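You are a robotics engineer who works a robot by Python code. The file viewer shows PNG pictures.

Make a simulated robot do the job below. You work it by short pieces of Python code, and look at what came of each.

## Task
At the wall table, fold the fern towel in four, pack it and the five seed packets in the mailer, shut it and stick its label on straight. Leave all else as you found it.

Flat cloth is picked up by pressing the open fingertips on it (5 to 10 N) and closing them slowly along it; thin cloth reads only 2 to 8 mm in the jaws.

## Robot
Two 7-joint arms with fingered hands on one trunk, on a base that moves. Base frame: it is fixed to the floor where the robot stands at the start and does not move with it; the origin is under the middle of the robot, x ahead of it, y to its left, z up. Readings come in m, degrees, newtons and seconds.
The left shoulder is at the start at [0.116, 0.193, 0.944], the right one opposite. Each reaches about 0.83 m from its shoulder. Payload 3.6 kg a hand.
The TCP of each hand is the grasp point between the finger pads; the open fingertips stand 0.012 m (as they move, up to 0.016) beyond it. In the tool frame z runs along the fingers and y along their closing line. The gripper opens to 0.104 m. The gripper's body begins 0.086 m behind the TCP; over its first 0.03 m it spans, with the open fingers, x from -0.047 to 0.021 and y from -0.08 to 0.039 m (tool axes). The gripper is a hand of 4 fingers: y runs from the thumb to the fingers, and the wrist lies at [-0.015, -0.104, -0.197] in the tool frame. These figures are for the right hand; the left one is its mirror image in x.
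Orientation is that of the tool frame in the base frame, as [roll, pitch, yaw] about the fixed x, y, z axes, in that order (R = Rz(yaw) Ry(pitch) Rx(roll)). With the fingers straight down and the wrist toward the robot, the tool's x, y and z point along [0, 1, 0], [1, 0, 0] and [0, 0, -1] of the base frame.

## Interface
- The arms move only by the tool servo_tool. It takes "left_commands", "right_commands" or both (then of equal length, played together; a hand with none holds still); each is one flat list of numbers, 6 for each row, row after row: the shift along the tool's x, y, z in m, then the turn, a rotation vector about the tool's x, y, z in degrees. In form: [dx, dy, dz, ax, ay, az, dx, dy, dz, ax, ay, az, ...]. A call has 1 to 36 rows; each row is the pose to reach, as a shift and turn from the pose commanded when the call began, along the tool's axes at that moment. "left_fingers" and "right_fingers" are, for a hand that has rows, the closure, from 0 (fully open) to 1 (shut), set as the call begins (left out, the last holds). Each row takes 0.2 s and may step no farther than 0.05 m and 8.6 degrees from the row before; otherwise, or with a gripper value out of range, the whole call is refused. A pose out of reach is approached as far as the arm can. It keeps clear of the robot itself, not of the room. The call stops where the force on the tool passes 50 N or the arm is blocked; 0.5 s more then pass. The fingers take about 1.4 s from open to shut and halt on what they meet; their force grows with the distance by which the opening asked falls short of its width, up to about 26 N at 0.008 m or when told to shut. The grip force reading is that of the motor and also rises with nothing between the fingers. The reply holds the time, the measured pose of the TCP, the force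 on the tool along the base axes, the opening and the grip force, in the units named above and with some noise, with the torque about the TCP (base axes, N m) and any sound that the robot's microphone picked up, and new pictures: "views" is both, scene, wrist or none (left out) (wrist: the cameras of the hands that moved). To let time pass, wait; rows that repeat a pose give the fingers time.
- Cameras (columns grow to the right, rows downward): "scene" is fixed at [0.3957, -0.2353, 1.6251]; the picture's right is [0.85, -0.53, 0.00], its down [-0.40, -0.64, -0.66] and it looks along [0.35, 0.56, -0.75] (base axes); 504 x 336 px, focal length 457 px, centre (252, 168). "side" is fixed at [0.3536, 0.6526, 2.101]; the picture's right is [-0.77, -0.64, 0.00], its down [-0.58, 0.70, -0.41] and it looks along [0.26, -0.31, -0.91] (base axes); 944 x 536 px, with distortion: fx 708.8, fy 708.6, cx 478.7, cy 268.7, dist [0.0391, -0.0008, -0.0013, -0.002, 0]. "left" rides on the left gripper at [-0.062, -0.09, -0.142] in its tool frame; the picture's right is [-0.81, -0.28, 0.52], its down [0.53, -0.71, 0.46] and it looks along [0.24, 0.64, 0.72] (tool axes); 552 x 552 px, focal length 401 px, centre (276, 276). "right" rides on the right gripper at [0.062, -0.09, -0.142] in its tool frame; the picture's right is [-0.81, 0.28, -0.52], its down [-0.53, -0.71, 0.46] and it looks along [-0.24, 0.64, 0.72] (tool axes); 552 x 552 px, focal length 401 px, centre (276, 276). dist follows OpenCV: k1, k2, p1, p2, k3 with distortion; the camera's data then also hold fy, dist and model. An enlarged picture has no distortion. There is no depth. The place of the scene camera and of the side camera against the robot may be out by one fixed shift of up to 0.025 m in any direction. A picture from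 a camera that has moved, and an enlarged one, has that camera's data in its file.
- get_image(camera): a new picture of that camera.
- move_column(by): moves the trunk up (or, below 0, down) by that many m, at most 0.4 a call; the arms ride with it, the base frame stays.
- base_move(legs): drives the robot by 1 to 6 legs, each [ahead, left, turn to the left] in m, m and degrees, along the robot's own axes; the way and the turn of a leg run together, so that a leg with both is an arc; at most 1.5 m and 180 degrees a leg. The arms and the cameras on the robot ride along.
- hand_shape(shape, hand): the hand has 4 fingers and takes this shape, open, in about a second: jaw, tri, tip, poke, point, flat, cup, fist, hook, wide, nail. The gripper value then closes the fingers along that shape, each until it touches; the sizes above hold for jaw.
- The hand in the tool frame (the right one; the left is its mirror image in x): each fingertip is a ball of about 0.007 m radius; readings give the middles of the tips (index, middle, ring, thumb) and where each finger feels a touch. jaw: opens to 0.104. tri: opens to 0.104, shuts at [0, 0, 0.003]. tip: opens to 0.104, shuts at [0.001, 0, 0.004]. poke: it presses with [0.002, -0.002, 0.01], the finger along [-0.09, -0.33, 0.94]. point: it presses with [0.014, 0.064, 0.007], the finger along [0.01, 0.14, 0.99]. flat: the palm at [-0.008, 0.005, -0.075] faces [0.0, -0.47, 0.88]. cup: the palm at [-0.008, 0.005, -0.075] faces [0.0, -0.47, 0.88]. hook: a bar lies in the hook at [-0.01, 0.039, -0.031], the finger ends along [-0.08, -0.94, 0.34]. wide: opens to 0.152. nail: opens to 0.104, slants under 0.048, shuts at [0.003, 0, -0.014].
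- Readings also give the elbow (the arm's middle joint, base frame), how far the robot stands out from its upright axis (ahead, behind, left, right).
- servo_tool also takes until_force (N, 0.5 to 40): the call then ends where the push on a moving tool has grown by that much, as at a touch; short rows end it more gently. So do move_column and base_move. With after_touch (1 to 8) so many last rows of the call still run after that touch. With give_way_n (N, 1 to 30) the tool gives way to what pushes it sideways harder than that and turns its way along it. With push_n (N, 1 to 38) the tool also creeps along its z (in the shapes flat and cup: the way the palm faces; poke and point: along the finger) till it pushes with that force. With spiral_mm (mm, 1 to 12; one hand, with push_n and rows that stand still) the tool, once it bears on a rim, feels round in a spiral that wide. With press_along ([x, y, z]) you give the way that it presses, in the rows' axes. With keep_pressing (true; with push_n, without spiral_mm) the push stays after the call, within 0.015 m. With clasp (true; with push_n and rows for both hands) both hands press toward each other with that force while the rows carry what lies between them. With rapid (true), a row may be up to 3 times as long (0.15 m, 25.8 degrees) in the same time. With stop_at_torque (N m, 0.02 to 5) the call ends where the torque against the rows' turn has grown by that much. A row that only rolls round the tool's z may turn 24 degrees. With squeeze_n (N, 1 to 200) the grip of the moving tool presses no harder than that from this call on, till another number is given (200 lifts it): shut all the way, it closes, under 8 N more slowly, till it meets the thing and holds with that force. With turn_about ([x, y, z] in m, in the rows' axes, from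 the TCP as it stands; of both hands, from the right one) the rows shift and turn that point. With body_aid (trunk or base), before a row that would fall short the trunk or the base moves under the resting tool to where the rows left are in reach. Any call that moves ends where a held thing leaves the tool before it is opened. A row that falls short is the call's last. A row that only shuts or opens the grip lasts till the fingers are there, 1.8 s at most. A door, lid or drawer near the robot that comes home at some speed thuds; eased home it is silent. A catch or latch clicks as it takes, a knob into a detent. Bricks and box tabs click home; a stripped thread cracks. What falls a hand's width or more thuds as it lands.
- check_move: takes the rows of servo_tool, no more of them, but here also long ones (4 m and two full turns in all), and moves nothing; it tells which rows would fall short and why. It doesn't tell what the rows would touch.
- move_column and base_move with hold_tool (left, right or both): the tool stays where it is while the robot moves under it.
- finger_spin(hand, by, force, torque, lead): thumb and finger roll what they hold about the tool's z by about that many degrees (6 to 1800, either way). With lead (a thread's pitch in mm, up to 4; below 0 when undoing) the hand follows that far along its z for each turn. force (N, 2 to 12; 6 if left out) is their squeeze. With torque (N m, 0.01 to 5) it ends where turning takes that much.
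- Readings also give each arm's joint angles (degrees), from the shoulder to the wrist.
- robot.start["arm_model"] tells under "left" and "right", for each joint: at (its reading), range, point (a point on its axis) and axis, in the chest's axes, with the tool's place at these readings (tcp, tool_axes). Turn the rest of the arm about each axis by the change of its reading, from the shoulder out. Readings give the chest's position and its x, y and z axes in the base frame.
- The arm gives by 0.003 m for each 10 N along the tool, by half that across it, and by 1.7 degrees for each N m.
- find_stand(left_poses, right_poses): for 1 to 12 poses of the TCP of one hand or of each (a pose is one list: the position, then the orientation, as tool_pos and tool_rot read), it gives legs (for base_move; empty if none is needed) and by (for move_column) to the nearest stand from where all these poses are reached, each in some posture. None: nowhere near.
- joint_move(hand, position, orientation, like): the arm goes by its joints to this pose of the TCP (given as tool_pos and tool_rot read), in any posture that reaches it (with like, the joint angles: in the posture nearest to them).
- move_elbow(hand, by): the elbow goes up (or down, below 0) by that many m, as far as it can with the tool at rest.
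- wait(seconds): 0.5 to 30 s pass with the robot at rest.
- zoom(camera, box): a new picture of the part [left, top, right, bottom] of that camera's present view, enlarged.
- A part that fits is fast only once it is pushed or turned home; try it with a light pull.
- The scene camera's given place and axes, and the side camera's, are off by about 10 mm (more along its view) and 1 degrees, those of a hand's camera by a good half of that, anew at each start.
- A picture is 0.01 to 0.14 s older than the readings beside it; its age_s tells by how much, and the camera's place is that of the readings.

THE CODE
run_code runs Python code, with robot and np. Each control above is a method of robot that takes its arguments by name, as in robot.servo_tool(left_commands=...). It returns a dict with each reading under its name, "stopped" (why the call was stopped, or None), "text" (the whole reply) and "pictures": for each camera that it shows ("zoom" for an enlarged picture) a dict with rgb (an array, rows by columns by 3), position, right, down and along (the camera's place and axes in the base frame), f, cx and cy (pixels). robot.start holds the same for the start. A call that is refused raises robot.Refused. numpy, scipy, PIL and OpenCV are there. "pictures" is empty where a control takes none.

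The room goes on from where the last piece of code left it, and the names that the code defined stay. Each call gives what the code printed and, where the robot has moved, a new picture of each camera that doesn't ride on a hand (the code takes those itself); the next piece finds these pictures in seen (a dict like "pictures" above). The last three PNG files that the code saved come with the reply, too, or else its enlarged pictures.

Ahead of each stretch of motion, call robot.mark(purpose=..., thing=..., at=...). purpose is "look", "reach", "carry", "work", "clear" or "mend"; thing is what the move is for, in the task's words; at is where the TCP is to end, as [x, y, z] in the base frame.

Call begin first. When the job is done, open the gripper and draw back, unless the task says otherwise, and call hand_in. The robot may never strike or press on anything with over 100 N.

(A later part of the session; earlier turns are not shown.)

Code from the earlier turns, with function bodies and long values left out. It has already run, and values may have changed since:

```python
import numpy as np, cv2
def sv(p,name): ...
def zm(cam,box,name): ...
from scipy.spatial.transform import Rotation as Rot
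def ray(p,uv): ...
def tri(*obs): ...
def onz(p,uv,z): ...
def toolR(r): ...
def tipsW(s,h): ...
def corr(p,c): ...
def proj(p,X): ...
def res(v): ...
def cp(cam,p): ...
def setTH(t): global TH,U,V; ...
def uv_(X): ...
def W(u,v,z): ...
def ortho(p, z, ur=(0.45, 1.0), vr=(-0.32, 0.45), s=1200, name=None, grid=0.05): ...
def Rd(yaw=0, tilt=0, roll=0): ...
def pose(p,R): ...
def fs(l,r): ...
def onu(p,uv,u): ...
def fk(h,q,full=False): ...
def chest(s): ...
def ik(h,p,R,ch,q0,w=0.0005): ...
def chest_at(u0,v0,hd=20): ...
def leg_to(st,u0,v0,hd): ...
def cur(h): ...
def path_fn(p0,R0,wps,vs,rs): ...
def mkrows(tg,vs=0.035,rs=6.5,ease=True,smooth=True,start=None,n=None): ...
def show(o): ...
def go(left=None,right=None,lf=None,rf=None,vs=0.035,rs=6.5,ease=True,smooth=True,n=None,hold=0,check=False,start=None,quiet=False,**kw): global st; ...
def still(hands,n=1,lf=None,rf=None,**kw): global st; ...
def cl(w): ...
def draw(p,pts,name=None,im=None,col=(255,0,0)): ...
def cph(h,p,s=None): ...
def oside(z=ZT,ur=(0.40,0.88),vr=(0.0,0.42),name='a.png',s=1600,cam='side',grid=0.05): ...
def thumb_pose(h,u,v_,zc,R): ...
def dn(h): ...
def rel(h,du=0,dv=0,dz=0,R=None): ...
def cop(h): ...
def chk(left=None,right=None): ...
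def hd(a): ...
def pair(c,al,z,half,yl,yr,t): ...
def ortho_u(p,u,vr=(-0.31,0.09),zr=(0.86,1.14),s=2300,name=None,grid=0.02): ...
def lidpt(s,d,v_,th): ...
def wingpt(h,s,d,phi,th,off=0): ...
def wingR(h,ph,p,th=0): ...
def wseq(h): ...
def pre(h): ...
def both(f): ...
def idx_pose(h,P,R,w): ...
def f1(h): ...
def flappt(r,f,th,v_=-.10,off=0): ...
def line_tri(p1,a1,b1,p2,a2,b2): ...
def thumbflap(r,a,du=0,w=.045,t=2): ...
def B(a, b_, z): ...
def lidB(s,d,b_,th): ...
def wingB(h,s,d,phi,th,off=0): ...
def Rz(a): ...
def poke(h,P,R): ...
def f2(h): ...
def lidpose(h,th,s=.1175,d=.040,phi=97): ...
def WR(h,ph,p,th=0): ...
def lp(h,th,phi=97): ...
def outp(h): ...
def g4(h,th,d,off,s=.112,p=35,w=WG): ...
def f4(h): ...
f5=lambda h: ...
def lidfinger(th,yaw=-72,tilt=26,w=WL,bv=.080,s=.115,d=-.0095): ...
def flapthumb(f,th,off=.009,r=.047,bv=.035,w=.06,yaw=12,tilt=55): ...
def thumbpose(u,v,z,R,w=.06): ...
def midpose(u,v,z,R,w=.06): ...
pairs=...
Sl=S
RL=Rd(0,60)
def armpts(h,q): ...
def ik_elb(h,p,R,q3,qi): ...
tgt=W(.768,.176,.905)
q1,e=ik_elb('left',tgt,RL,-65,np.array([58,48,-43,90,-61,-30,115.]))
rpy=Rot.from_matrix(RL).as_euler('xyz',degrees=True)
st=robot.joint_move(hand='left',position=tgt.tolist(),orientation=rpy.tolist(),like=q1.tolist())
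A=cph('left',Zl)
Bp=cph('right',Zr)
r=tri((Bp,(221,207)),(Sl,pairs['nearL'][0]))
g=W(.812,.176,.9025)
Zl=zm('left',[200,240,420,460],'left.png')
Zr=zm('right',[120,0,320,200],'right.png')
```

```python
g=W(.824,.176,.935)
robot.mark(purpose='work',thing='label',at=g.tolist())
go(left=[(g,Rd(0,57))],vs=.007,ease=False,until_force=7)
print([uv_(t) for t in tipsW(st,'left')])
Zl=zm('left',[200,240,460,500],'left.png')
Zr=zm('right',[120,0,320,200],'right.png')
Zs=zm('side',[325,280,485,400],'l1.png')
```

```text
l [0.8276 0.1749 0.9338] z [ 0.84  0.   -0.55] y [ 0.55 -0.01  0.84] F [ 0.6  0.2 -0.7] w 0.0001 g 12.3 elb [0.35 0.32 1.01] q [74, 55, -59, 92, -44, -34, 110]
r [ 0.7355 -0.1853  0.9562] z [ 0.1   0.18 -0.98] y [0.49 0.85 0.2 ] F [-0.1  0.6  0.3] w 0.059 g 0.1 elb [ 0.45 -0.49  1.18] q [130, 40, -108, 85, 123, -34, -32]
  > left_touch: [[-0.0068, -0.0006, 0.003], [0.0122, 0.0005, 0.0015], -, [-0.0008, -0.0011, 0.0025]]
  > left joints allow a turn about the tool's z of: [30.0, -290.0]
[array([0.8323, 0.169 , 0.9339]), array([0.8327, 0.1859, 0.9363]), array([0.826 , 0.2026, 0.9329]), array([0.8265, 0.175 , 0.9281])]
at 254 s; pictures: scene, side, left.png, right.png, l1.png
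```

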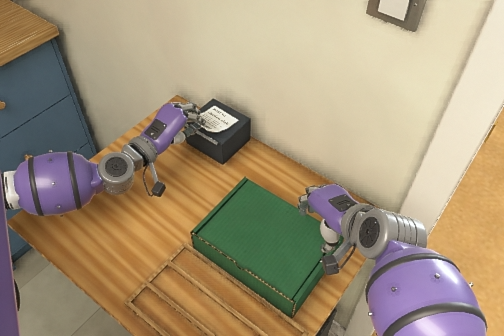

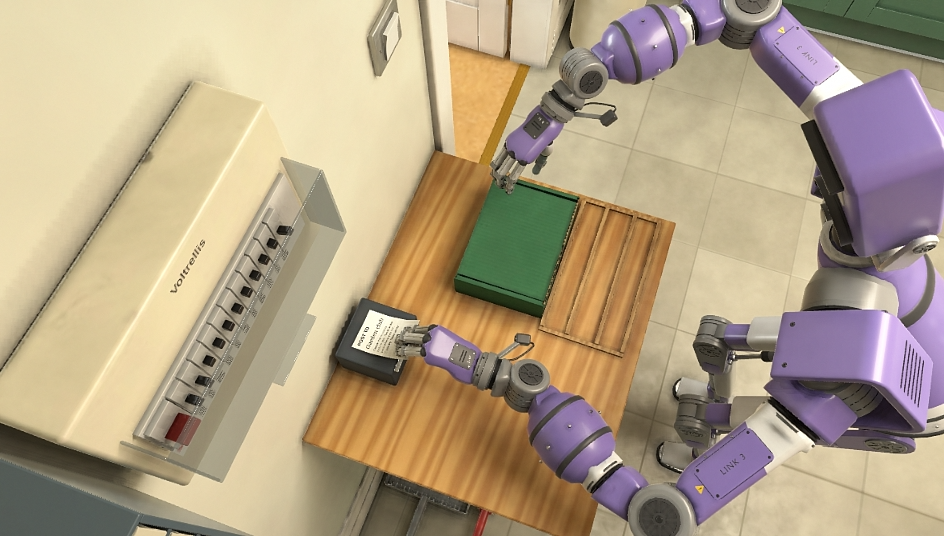

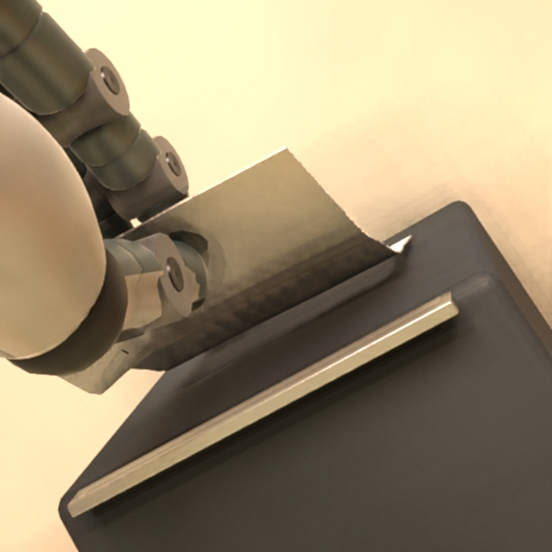

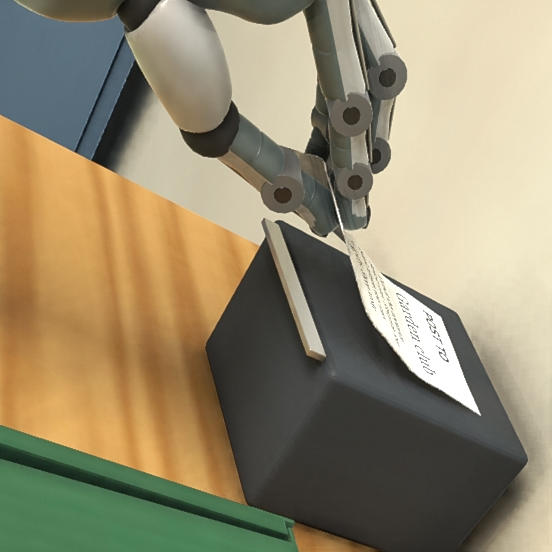

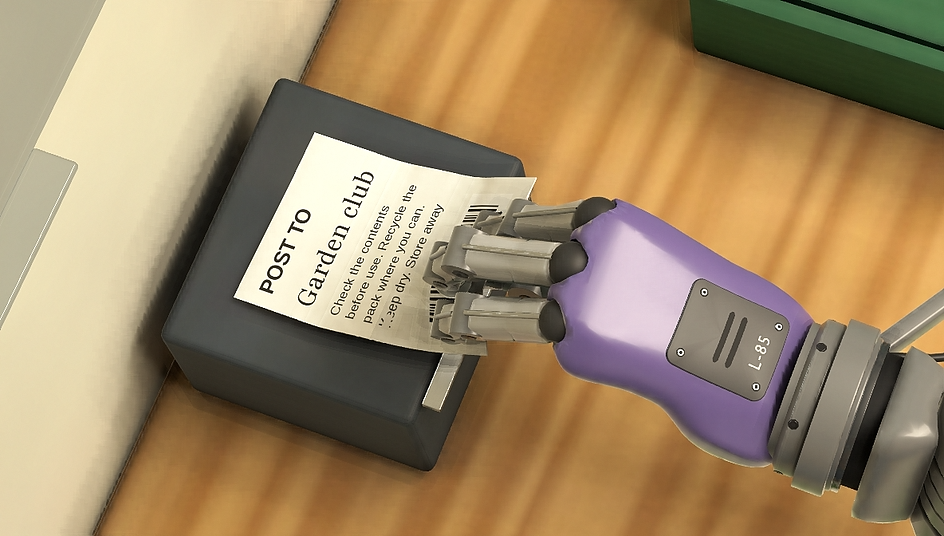

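```python
RC=Rd(0,64)
LP=[(W(.825,.174,.98),Rd(0,61)),(W(.79,.12,1.02),RC),(W(.71,-.04,1.02),RC),(W(.68,-.099,1.005),RC)]
RP=[(W(.77,-.20,.95),Rd(60,6))]
o=go(left=LP,right=RP,check=True,vs=.028)
if 'every row' in o['text']:
    robot.mark(purpose='carry',thing='label',at=LP[-1][0].tolist())
    go(left=LP,right=RP,rf=cl(.002),vs=.028,views='wrist')
    for h in('left','right'): sv(st['pictures'][h],h+'.png')
    Zs=zm('side',[420,140,620,320],'b.png')
```

```text
15 rows: every row is in reach
left fingertips at the last pose, as now bent (base frame): [[0.677, 0.135, 1.008], [0.671, 0.151, 1.01], [0.659, 0.165, 1.006], [0.669, 0.139, 1.001]]
right fingertips at the last pose, as now bent (base frame): [[0.791, 0.113, 0.949], [0.809, 0.11, 0.949], [0.824, 0.107, 0.953], [0.785, 0.038, 0.943]]
l [ 0.677  -0.0994  1.0059] z [ 0.9  -0.   -0.44] y [0.44 0.   0.9 ] F [-0.3  0.3 -0.6] w 0.0 g 12.3 elb [0.41 0.2  0.94] q [75, 27, -73, 123, -47, -83, 76]
r [ 0.7677 -0.1998  0.9494] z [ 0.05  0.1  -0.99] y [0.5  0.86 0.11] F [ 0.3 -0.  -0.5] w 0.0 g 8.6 elb [ 0.47 -0.45  1.17] q [128, 33, -106, 70, 126, -44, -37]
  > left_touch: [[-0.0058, -0.0009, 0.0026], [0.0119, -0.0004, 0.0022], -, [-0.0003, -0.0018, 0.0029]]
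  > left joints allow a turn about the tool's z of: [330.0, -110.0]
  > right joints allow a turn about the tool's z of: [30.0, -40.0]
at 257 s; pictures: scene, side, left.png, right.png, b.png
```

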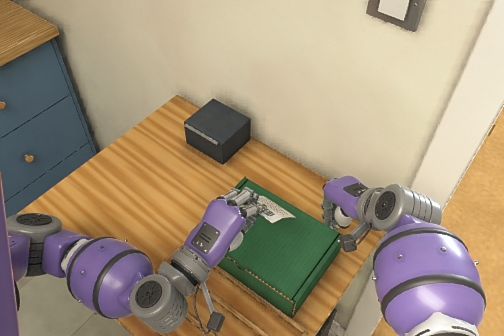

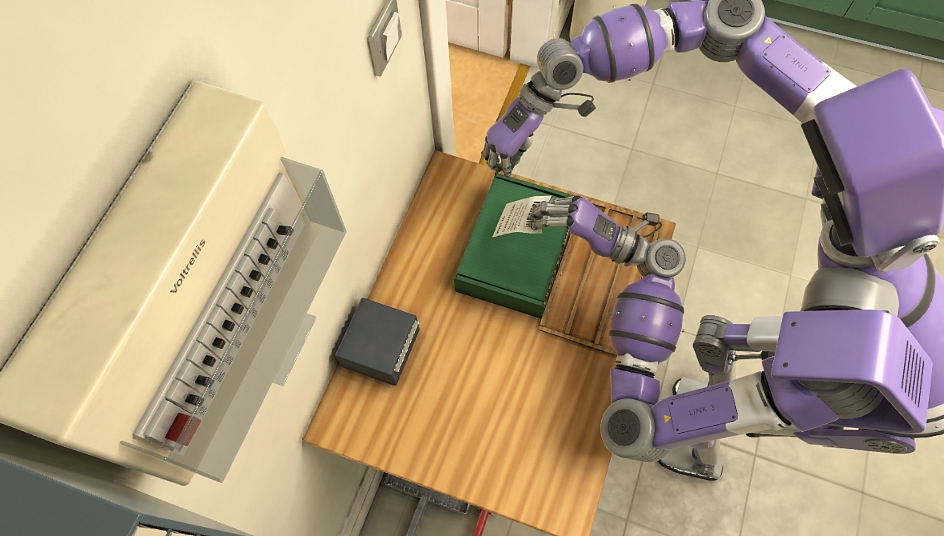

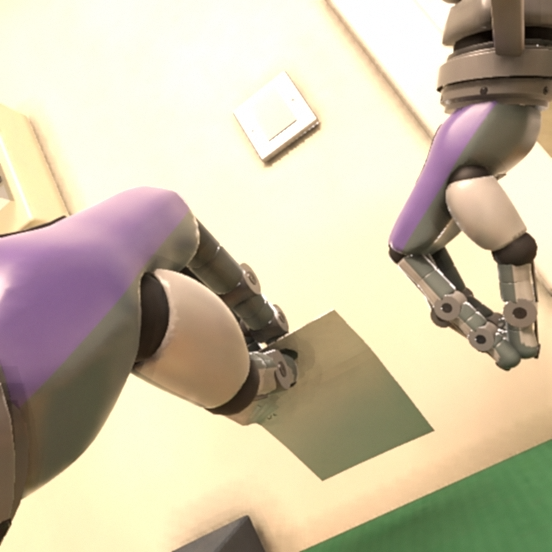

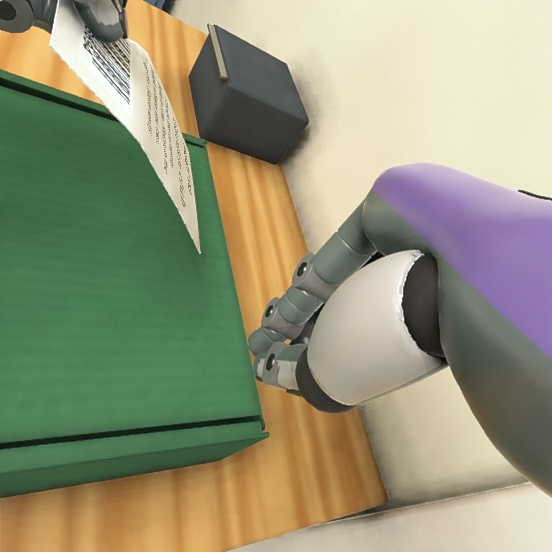

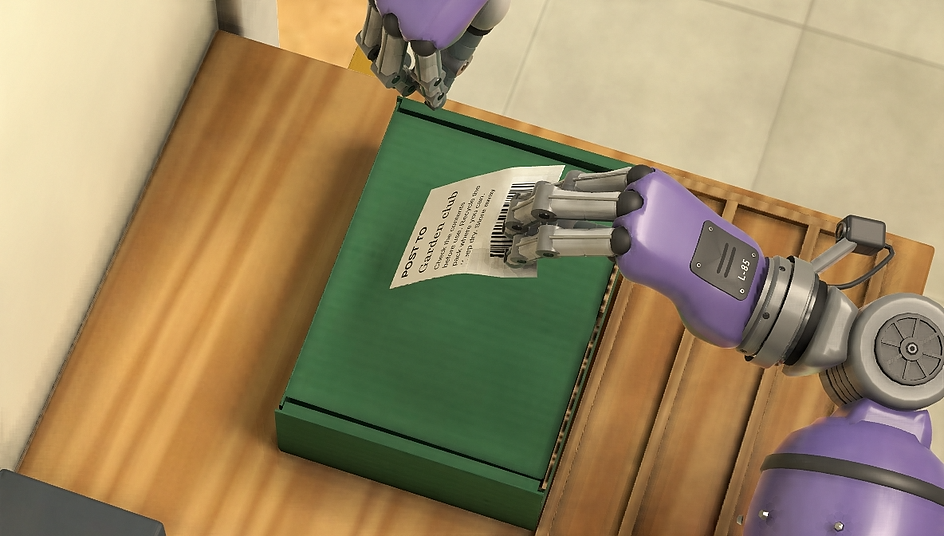

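```python
Zs=zm('side',[470,170,580,250],'l1.png')
Zl=zm('left',[230,280,450,500],'left.png')
Zr=zm('right',[0,0,280,280],'right.png')
```

```text
at 257 s; pictures: l1.png, left.png, right.png
```

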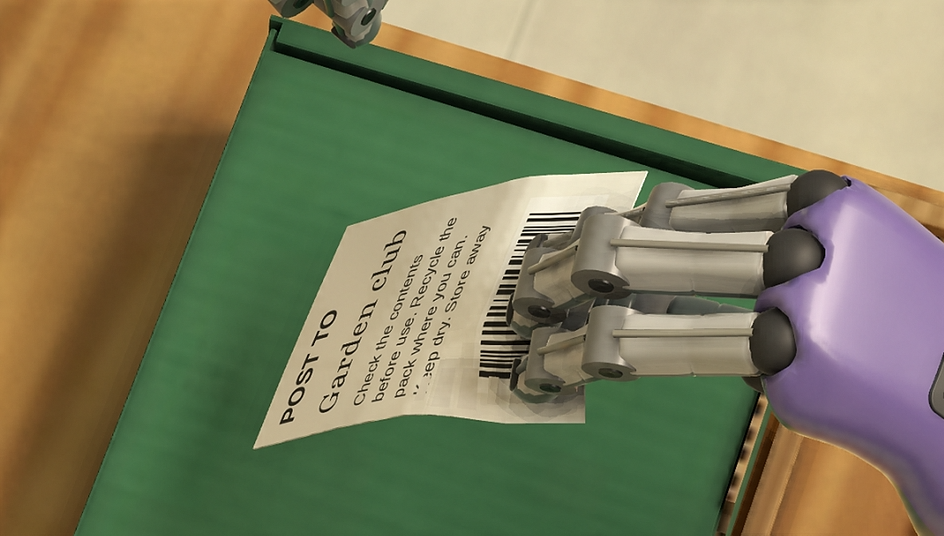

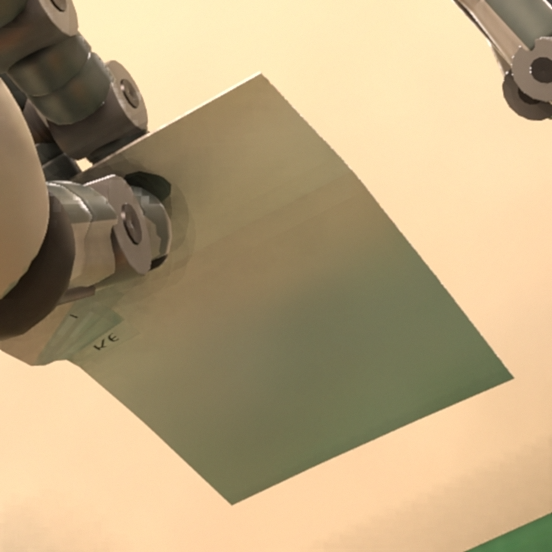

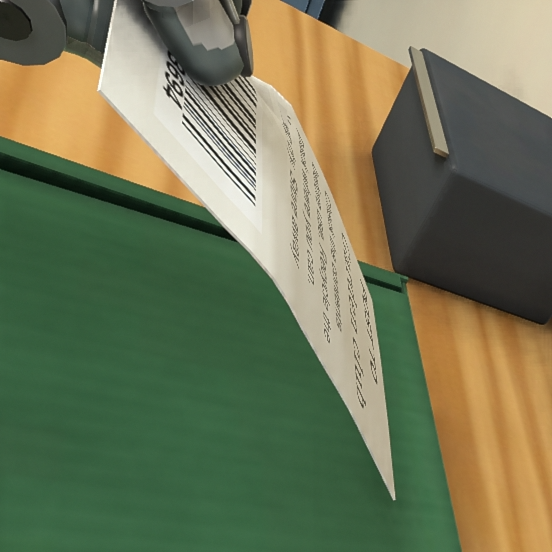

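```python
Sl=cp('side',Zs);A=cph('left',Zl);Bp=cph('right',Zr)
LC={}
LC['farR']=tri((Sl,(346,226)),(A,(514,378)),(Bp,(395,500)))
LC['farL']=tri((Sl,(253,448)),(A,(232,504)))
LC['nearR']=tri((Sl,(647,171)),(A,(262,73)),(Bp,(99,90)))
LC['nearL']=tri((Sl,(585,423)),(A,(38,365)))
for k,r in LC.items(): print(k,uv_(r[0]),r[1])
print(np.linalg.norm(LC['farR'][0]-LC['farL'][0]),np.linalg.norm(LC['nearR'][0]-LC['farR'][0]),np.linalg.norm(LC['nearL'][0]-LC['farL'][0]))
Zb=cp('side',zm('side',[420,140,620,320],'b.png'))
for k,px in dict(rearR=(392,112),rearL=(285,397),frontL=(542,482),sideRfront=(570,168)).items(): print(k,uv_(onz(Zb,px,.889)))
oside(.889,(.60,.82),(-.24,.04),'a.png',3000,grid=.02)
```

```text
farR [ 0.7494 -0.1362  0.9333] [0.0009, 0.0008, 0.0002]
farL [ 0.7508 -0.0611  0.935 ] [0.0011, 0.0011]
nearR [ 0.6689 -0.1361  1.011 ] [0.0013, 0.0009, 0.0009]
nearL [ 0.6641 -0.0747  0.9861] [0.003, 0.003]
0.07518949394696042 0.11188628155408499 0.10156623454672327
rearR [ 0.7993 -0.2064  0.889 ]
rearL [0.7938 0.0118 0.889 ]
frontL [0.6252 0.0122 0.889 ]
sideRfront [ 0.675  -0.2051  0.889 ]
at 257 s; pictures: b.png, a.png
```

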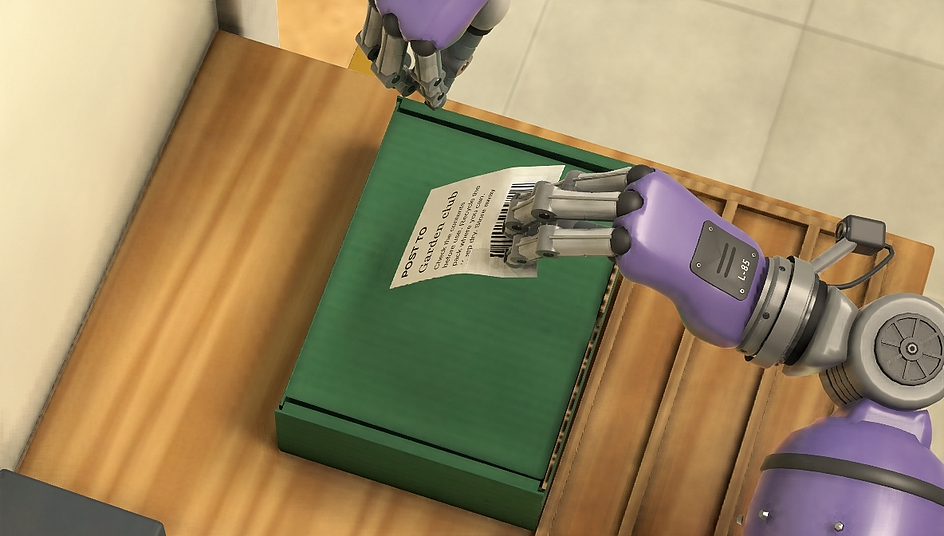

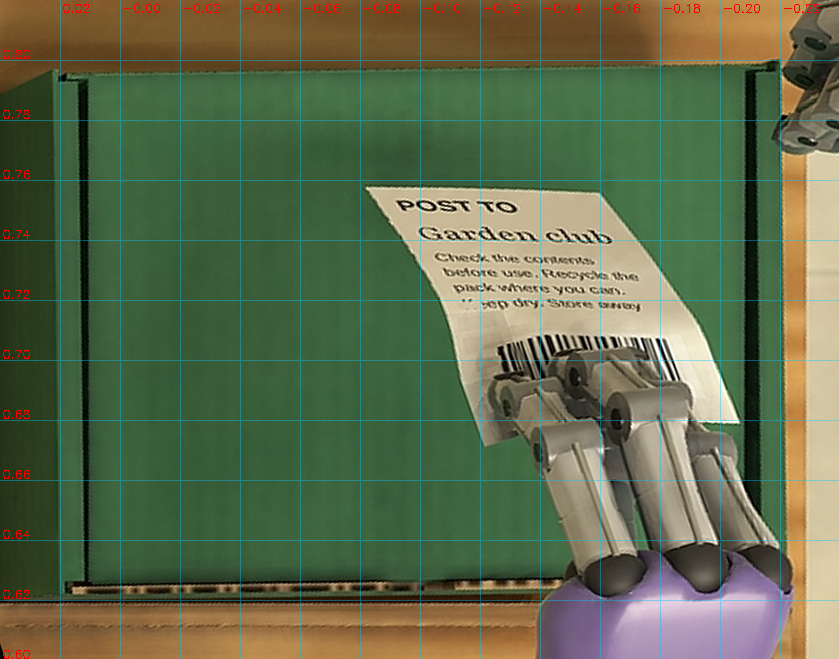

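```python
print(st['left_fingertips'])
Z1=zm('left',[210,350,310,450],'left.png')
Z2=zm('side',[510,200,566,245],'l1.png')
Z3=zm('scene',[220,180,304,236],'l2.png')
```

```text
[[-0.0059, 0.0027, 0.0038], [0.0121, 0.005, 0.0033], [0.0277, -0.0018, -0.0008], [-0.0001, -0.0077, 0.0023]]
at 257 s; pictures: left.png, l1.png, l2.png
```

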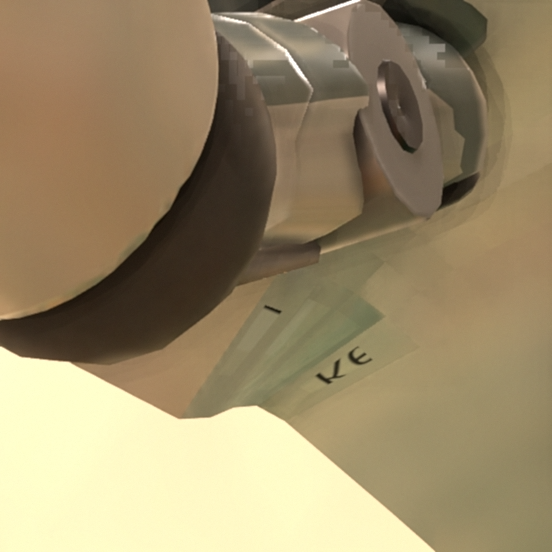

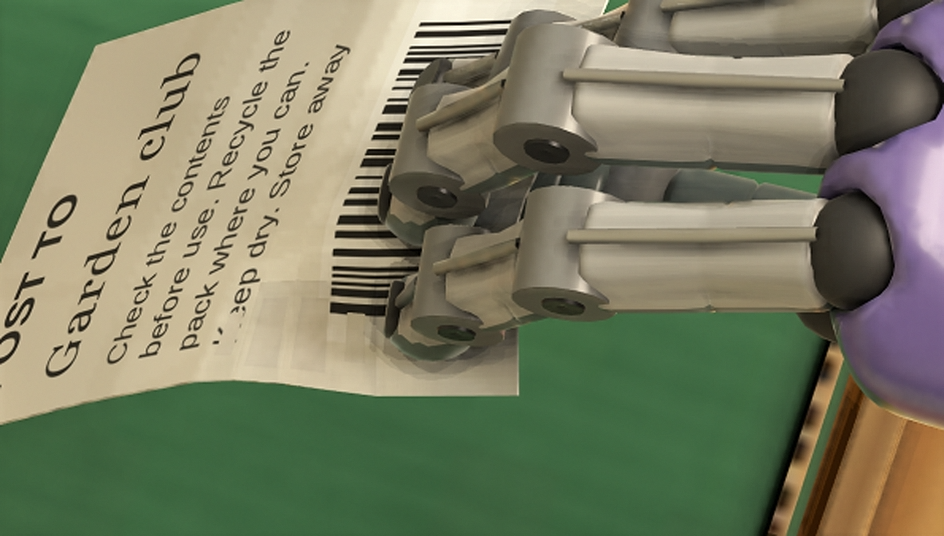

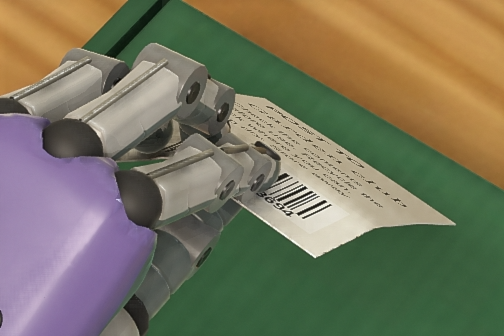

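```python
for z in(1.0,1.005,1.01): 
    X=onz(Sl,(585,423),z);print(uv_(X),np.linalg.norm(X-LC['nearR'][0]).round(4),np.linalg.norm(X-LC['farL'][0]).round(4))
ch=chest(st); q0=np.array(st['left_joint angles'],float)
print(*armpts('left',q0)[2][3:],sep='\n')
for tl in(64,58):
  for q3 in(-60,-73,-85,-100):
    q,e=ik_elb('left',W(.671,-.0985,.912),Rd(1,tl),q3,q0);pts=armpts('left',q)[2];print(tl,q.round(),round(e,2),pts[3].round(3),pts[4].round(3),pts[5].round(3))
```

```text
[ 0.6615 -0.0645  1.    ] 0.0728 0.1105
[ 0.6611 -0.0619  1.005 ] 0.0748 0.1138
[ 0.6606 -0.0593  1.01  ] 0.0772 0.1173
[0.41   0.1967 0.9398]
[0.4401 0.105  0.9464]
[ 0.4542 -0.0836  0.997 ]
[ 0.5082 -0.0836  1.0074]
64 [ 50.  21. -60. 112. -68. -65.  80.] 0.0 [0.317 0.168 0.864] [0.369 0.086 0.86 ] [ 0.448 -0.087  0.905]
64 [ 62.  25. -73. 112. -62. -76.  86.] 0.0 [0.361 0.188 0.895] [0.401 0.101 0.882] [ 0.448 -0.087  0.905]
64 [ 72.  27. -85. 112. -57. -85.  91.] 0.0 [0.397 0.197 0.927] [0.427 0.107 0.906] [ 0.448 -0.087  0.905]
64 [  86.   27. -100.  112.  -49.  -95.   99.] 0.0 [0.438 0.194 0.972] [0.456 0.105 0.938] [ 0.448 -0.087  0.905]
58 [ 52.  21. -60. 116. -58. -68.  74.] 0.0 [0.328 0.169 0.869] [0.378 0.086 0.871] [ 0.448 -0.087  0.928]
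58 [ 64.  26. -73. 116. -53. -79.  81.] 0.0 [0.371 0.19  0.903] [0.409 0.102 0.896] [ 0.448 -0.087  0.928]
58 [ 75.  28. -85. 116. -48. -87.  88.] 0.0 [0.407 0.199 0.938] [0.435 0.108 0.921] [ 0.448 -0.087  0.928]
58 [  89.   27. -100.  116.  -40.  -96.   98.] 0.0 [0.446 0.196 0.986] [0.463 0.106 0.956] [ 0.448 -0.087  0.928]
at 257 s; pictures: none, as the robot has not moved
```

```python
robot.mark(purpose='carry',thing='label',at=W(.695,-.0988,.968).tolist())
st=robot.move_elbow(hand='left',by=.09); show(st)
go(left=[(W(.695,-.0988,.968),Rd(1,64))],vs=.014,views='wrist')
Zs=zm('side',[460,170,590,270],'l1.png')
Zl=zm('left',[230,280,450,500],'left.png')
Zr=zm('right',[0,60,280,340],'right.png')
```

```text
l [ 0.6771 -0.0993  1.0064] z [ 0.9  -0.   -0.44] y [0.44 0.   0.9 ] F [-0.6 -0.5  0.1] w 0.0 g 11.5 elb [0.46 0.21 1.03] q [98, 29, -97, 124, -37, -98, 92]
r [ 0.7676 -0.1997  0.9494] z [ 0.05  0.1  -0.99] y [0.5  0.86 0.11] F [-0.2  0.2  0.3] w 0.0 g 8.9 elb [ 0.47 -0.45  1.17] q [128, 33, -106, 70, 126, -44, -37]
  > left_touch: [[-0.0064, -0.0008, 0.0037], [0.0109, -0.001, 0.0021], -, [-0.0004, -0.0019, 0.0038]]
l [ 0.6949 -0.0976  0.9687] z [ 0.9   0.01 -0.44] y [0.44 0.01 0.9 ] F [-0.7  1.  -0.6] w 0.0 g 11.9 elb [0.46 0.2  1.01] q [95, 28, -99, 116, -40, -95, 97]
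r [ 0.7677 -0.1998  0.9495] z [ 0.05  0.1  -0.99] y [0.5  0.86 0.11] F [ 0.3 -0.5  1. ] w 0.0 g 9.3 elb [ 0.47 -0.45  1.17] q [128, 33, -106, 70, 126, -44, -37]
  > left_touch: [[-0.0053, -0.0011, 0.0024], [0.0109, -0.001, 0.0022], -, [-0.0002, -0.0017, 0.003]]
  > left joints allow a turn about the tool's z of: [130.0, -130.0]
at 260 s; pictures: scene, side, l1.png, left.png, right.png
```

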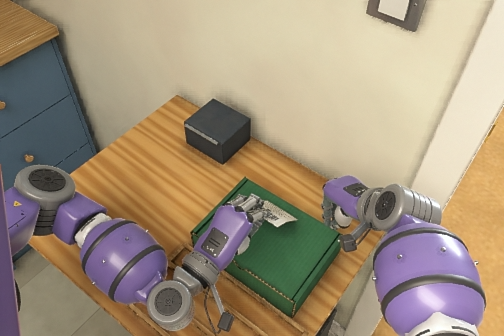

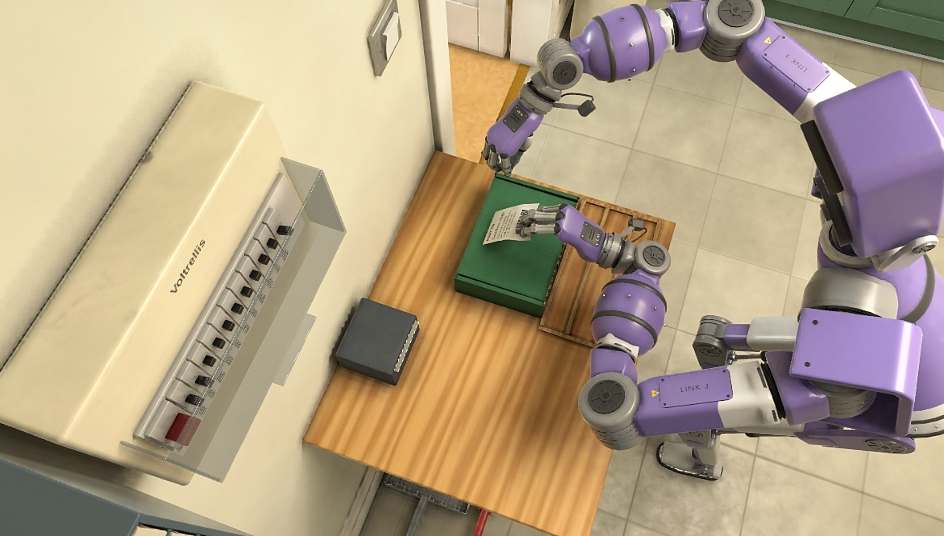

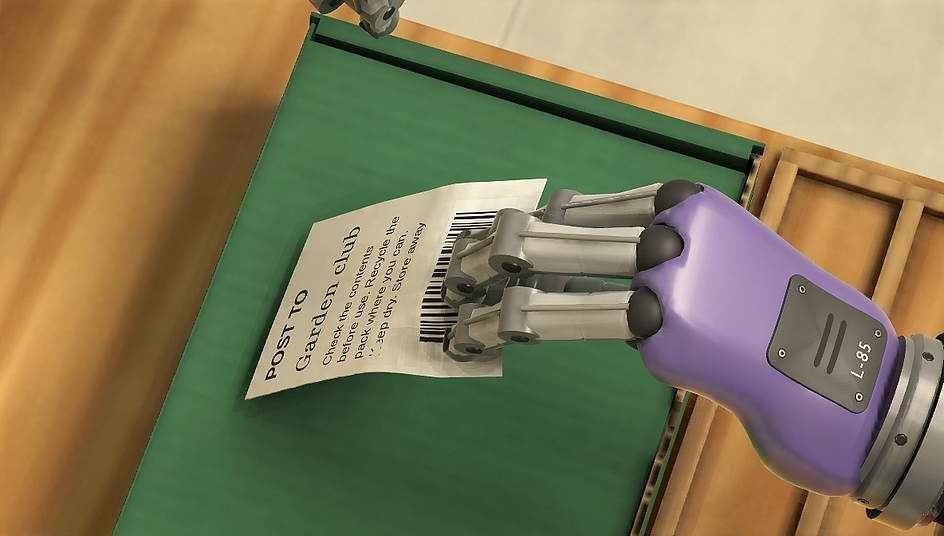

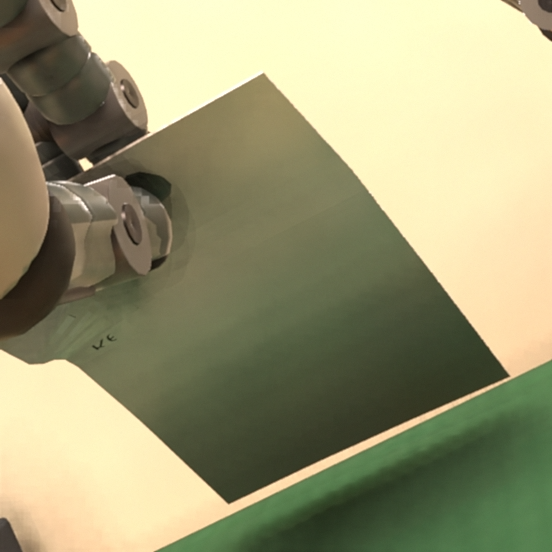

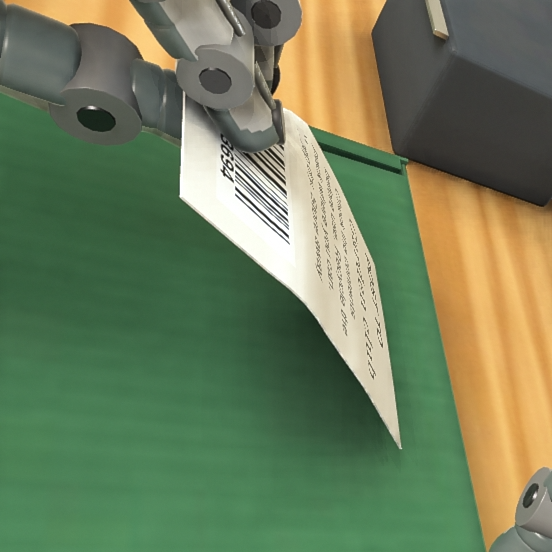

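```python
Sl=cp('side',Zs);A=cph('left',Zl);Bp=cph('right',Zr)
LC['farR']=tri((Sl,(313,223)),(A,(510,376)),(Bp,(401,449)))
LC['farL']=tri((Sl,(245,399)),(A,(228,503)))
LC['nearR']=tri((Sl,(547,178)),(A,(265,73)),(Bp,(180,196)))
for k in('farR','farL','nearR'): print(k,uv_(LC[k][0]),LC[k][1])
for px in[(311,40),(745,174),(115,534),(260,150),(655,450)]: print(px,uv_(onz(Sl,px,.889)))
print(uv_(onz(Sl,(313,223),.896)),uv_(onz(Sl,(245,399),.897)))
```

```text
farR [ 0.7688 -0.132   0.8975] [0.0007, 0.0007, 0.0005]
farL [ 0.7681 -0.0565  0.8997] [0.0009, 0.0009]
nearR [ 0.6878 -0.1345  0.9744] [0.001, 0.0006, 0.0006]
(311, 40) [ 0.7962 -0.2083  0.889 ]
(745, 174) [ 0.6288 -0.2075  0.889 ]
(115, 534) [0.7945 0.0039 0.889 ]
(260, 150) [ 0.7984 -0.1579  0.889 ]
(655, 450) [ 0.6268 -0.0902  0.889 ]
[ 0.7689 -0.132   0.896 ] [ 0.7681 -0.057   0.897 ]
at 260 s; pictures: none, as the robot has not moved
```

```python
LP=[(W(.694,-.1003,.960),Rd(.3,64)),(W(.684,-.1003,.944),Rd(.3,63)),(W(.6762,-.1003,.928),Rd(.3,61)),(W(.672,-.1003,.915),Rd(.3,59))]
robot.mark(purpose='carry',thing='label',at=LP[-1][0].tolist())
go(left=LP,vs=.007,until_force=5)
Zs=zm('side',[460,170,590,270],'l1.png')
Zl=zm('left',[230,240,490,500],'left.png')
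Zr=zm('right',[0,100,280,380],'right.png')
```

```text
l [ 0.6722 -0.0998  0.9154] z [ 0.86  0.01 -0.51] y [ 0.51 -0.    0.86] F [-1.3 -0.3  1.1] w 0.0 g 11.8 elb [0.45 0.19 0.99] q [90, 27, -101, 115, -41, -96, 98]
r [ 0.7676 -0.1997  0.9495] z [ 0.05  0.1  -0.99] y [0.5  0.86 0.11] F [ 0.6 -0.6 -0.1] w 0.0 g 9.0 elb [ 0.47 -0.45  1.17] q [128, 33, -106, 70, 126, -44, -37]
  > left_touch: [[-0.006, -0.0013, 0.0025], [0.0112, -0.0016, 0.0012], -, [0.0007, -0.0019, 0.0025]]
  > left joints allow a turn about the tool's z of: [130.0, -130.0]
at 263 s; pictures: scene, side, l1.png, left.png, right.png
```

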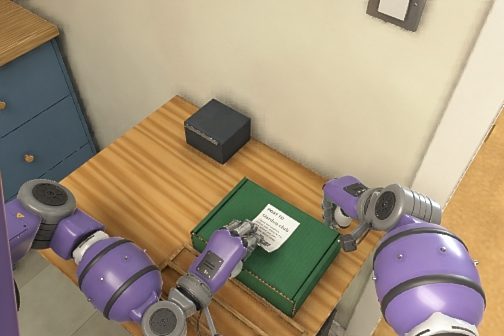

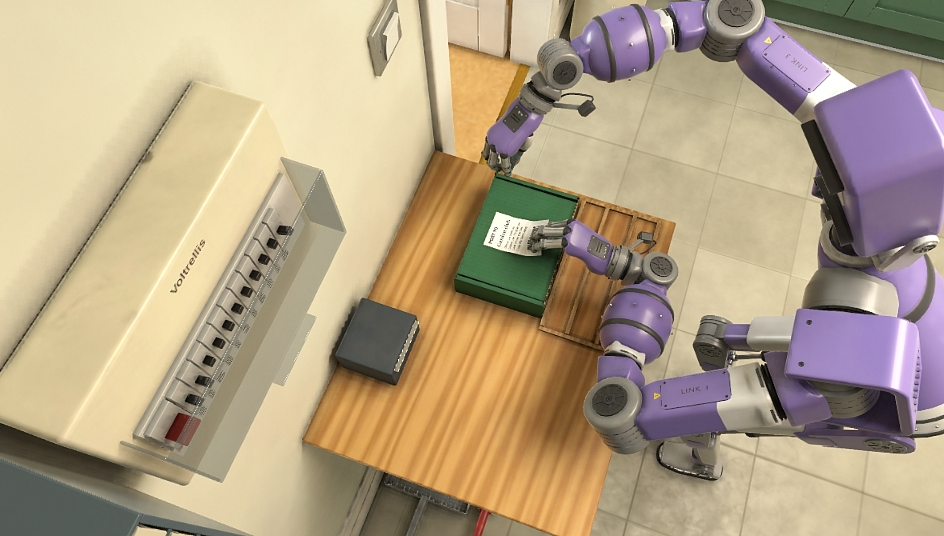

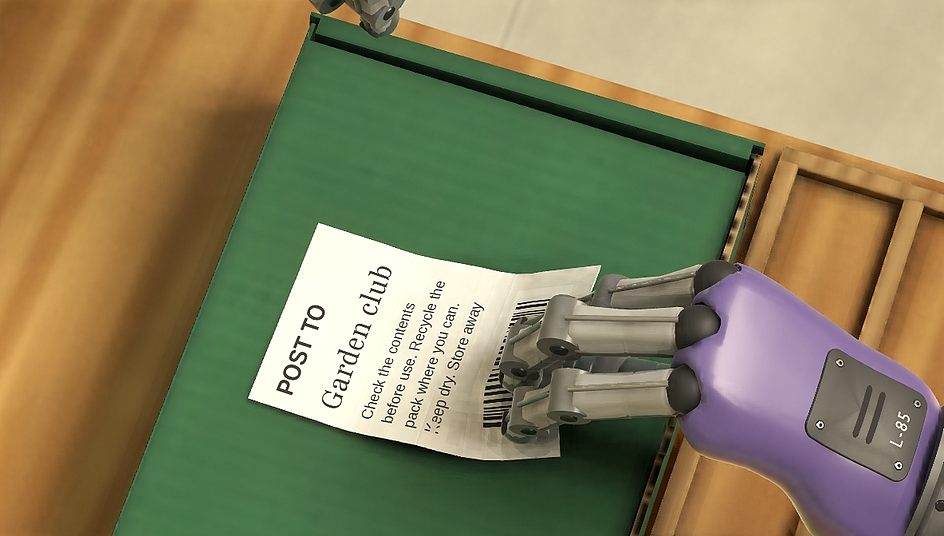

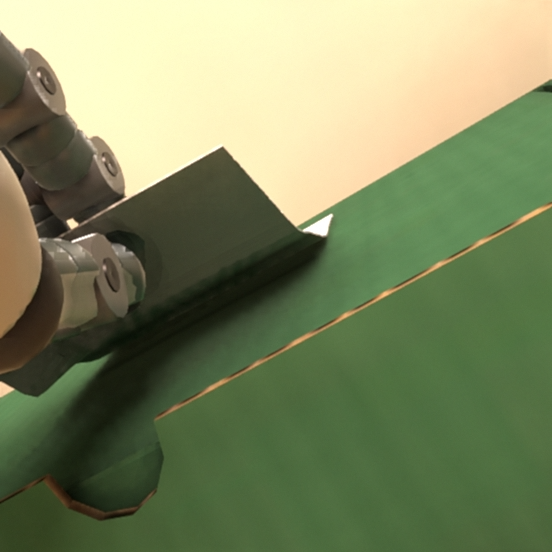

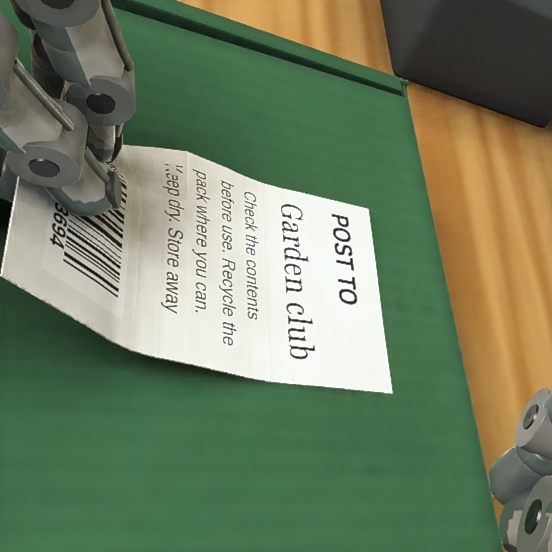

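```python
Sl=cp('side',Zs);Bp=cph('right',Zr)
for k,a,b in[('farR',(319,223),(393,393)),('farL',(248,399),(369,209)),('midR',(417,255),(267,381)),('midL',(351,431),(262,183))]:
    r=tri((Sl,a),(Bp,b));print(k,uv_(r[0]),r[1],uv_(onz(Sl,a,.889)),uv_(onz(Bp,b,.889)))
for px in[(407,97),(493,500)]: print(uv_(onz(Bp,px,.888)))
oside(.889,(.60,.82),(-.24,.04),'a.png',3000,grid=.02)
```

```text
farR [ 0.7683 -0.1362  0.8898] [0.0004, 0.0004] [ 0.7681 -0.1364  0.889 ] [ 0.7691 -0.1356  0.889 ]
farL [ 0.7688 -0.0605  0.8906] [0.0006, 0.0006] [ 0.7685 -0.061   0.889 ] [ 0.7702 -0.0589  0.889 ]
midR [ 0.7304 -0.1358  0.889 ] [0.0001, 0.0001] [ 0.7305 -0.1358  0.889 ] [ 0.7303 -0.1359  0.889 ]
midL [ 0.7306 -0.0606  0.8909] [0.0009, 0.0009] [ 0.7299 -0.0614  0.889 ] [ 0.7322 -0.0587  0.889 ]
[0.7965 0.0136 0.888 ]
[ 0.7986 -0.1705  0.888 ]
at 263 s; pictures: a.png
```

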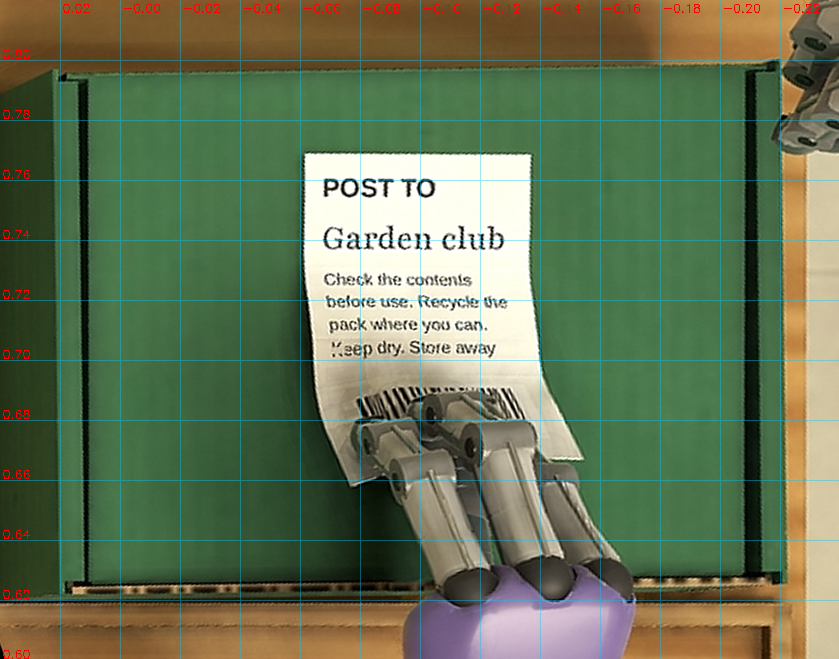

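```python
RPr=Rd(60,4)
RP=[(W(.757,-.135,.935),RPr),(W(.753,-.103,.915),RPr),(W(.753,-.101,.907),RPr)]
o=go(right=RP,check=True,vs=.025)
robot.mark(purpose='work',thing='label',at=W(.753,-.101,.899).tolist())
go(right=RP,vs=.025,quiet=True)
go(right=[(W(.753,-.101,.893),RPr)],n=4,ease=False,until_force=4)
print([uv_(t) for t in tipsW(st,'right')])
Zs=zm('side',[460,170,590,270],'l1.png')
Zl=zm('left',[230,240,490,500],'left.png')
Zr=zm('right',[60,200,360,500],'right.png')
```

```text
6 rows: every row is in reach
right fingertips at the last pose, as now bent (base frame): [[0.739, 0.167, 0.903], [0.755, 0.163, 0.904], [0.772, 0.162, 0.907], [0.743, 0.158, 0.904]]
STOPPED stopped in row 4 (right hand): the force on the tool changed by as much as was asked; the commanded pose now lies on the row's line, as far along as the tool got
l [ 0.6726 -0.0996  0.9154] z [ 0.86  0.01 -0.51] y [ 0.51 -0.    0.86] F [ 1.   0.4 -0.3] w 0.0 g 11.5 elb [0.45 0.2  0.99] q [91, 27, -102, 115, -40, -96, 99]
r [ 0.7537 -0.1008  0.8989] z [ 0.03  0.06 -1.  ] y [0.5  0.86 0.06] F [-0.5  0.1 -0.1] w 0.0 g 9.2 elb [ 0.5  -0.39  1.16] q [126, 21, -112, 70, 118, -35, -24]
  > left_touch: [[-0.0059, -0.0012, 0.0026], [0.0113, -0.001, 0.0018], -, [0.0001, -0.0017, 0.003]]
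  > right joints allow a turn about the tool's z of: [10.0, -40.0]
  > stopped in row 4 (right hand): the force on the tool changed by as much as was asked; the commanded pose now lies on the row's line, as far along as the tool got
[array([ 0.75  , -0.0945,  0.8953]), array([ 0.7638, -0.1045,  0.8963]), array([ 0.7799, -0.1107,  0.8993]), array([ 0.752 , -0.1055,  0.8962])]
at 266 s; pictures: scene, side, l1.png, left.png, right.png
```

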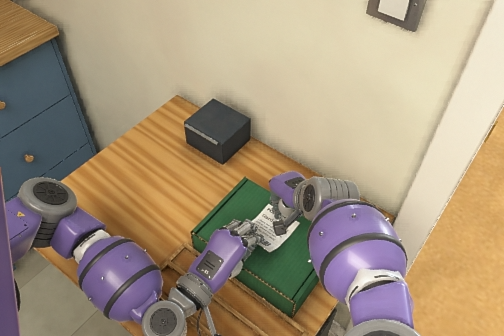

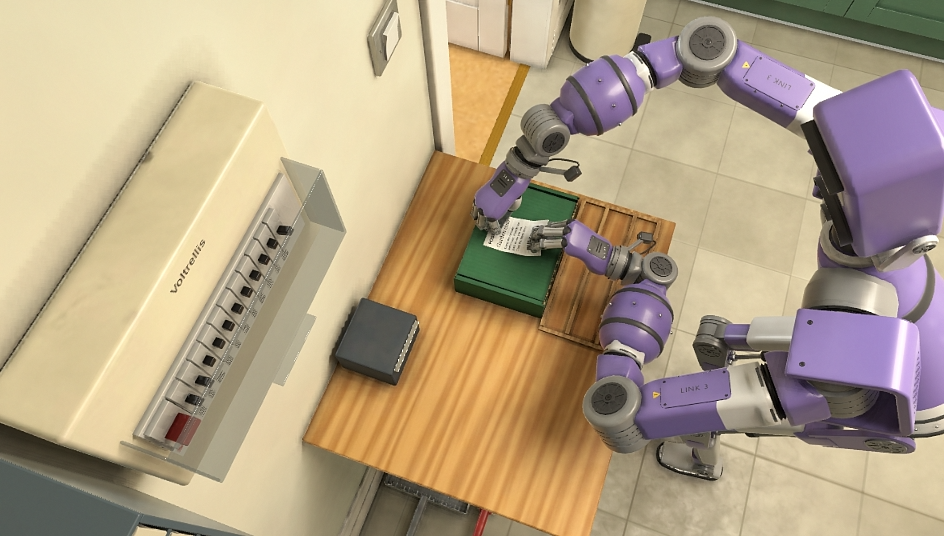

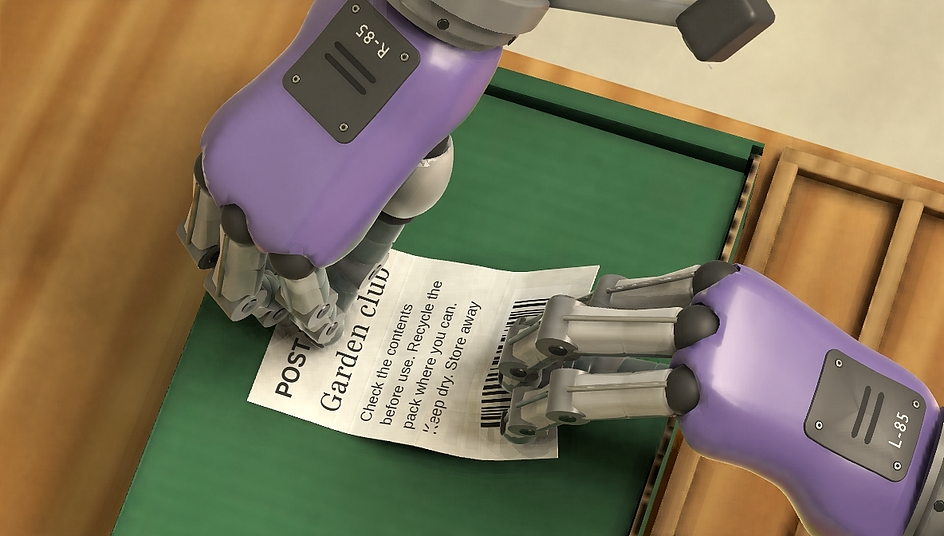

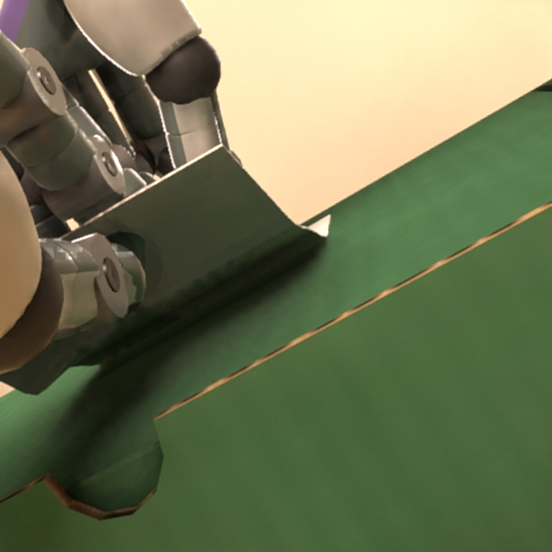

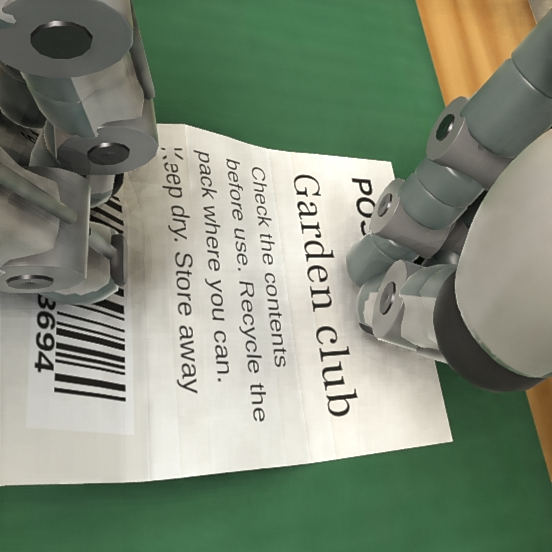

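```python
still(['right'],3,push_n=5,keep_pressing=True)
RL2=cur('left')[1]
robot.mark(purpose='clear',thing='label',at=W(.625,-.0996,.92).tolist())
go(left=[rel('left',dz=.002)],n=2,ease=False,lf=cl(.014),quiet=True)
go(left=[(W(.655,-.0996,.9175),RL2),(W(.625,-.0996,.92),RL2)],vs=.011)
Zs=zm('side',[460,170,590,270],'l1.png')
Zl=zm('left',[230,240,490,500],'left.png')
Zr=zm('right',[0,200,360,552],'right.png')
```

```text
l [ 0.6725 -0.0996  0.9155] z [ 0.86  0.01 -0.51] y [ 0.51 -0.    0.86] F [ 0.3  0.8 -0.2] w 0.0 g 12.3 elb [0.45 0.2  0.99] q [91, 27, -102, 115, -40, -96, 99]
r [ 0.7537 -0.1008  0.8988] z [ 0.03  0.06 -1.  ] y [0.5  0.86 0.07] F [-0.9  0.1  5.7] w 0.0 g 9.4 elb [ 0.5  -0.39  1.16] q [126, 21, -112, 70, 118, -35, -24]
  > left_touch: [[-0.0054, -0.0007, 0.0035], [0.0115, -0.0009, 0.002], -, [0.0007, -0.0018, 0.0029]]
  > right joints allow a turn about the tool's z of: [10.0, -40.0]
l [ 0.624  -0.0998  0.9211] z [ 0.86  0.01 -0.51] y [ 0.51 -0.    0.86] F [0.4 0.2 0.1] w 0.0165 g 0.1 elb [0.43 0.2  0.97] q [84, 28, -100, 124, -47, -101, 91]
r [ 0.7537 -0.1005  0.8986] z [ 0.03  0.06 -1.  ] y [0.5  0.86 0.07] F [-0.   0.2  4.6] w 0.0 g 9.0 elb [ 0.5  -0.39  1.16] q [126, 21, -112, 70, 118, -35, -24]
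  > left joints allow a turn about the tool's z of: [260.0, -110.0]
at 269 s; pictures: scene, side, l1.png, left.png, right.png
```

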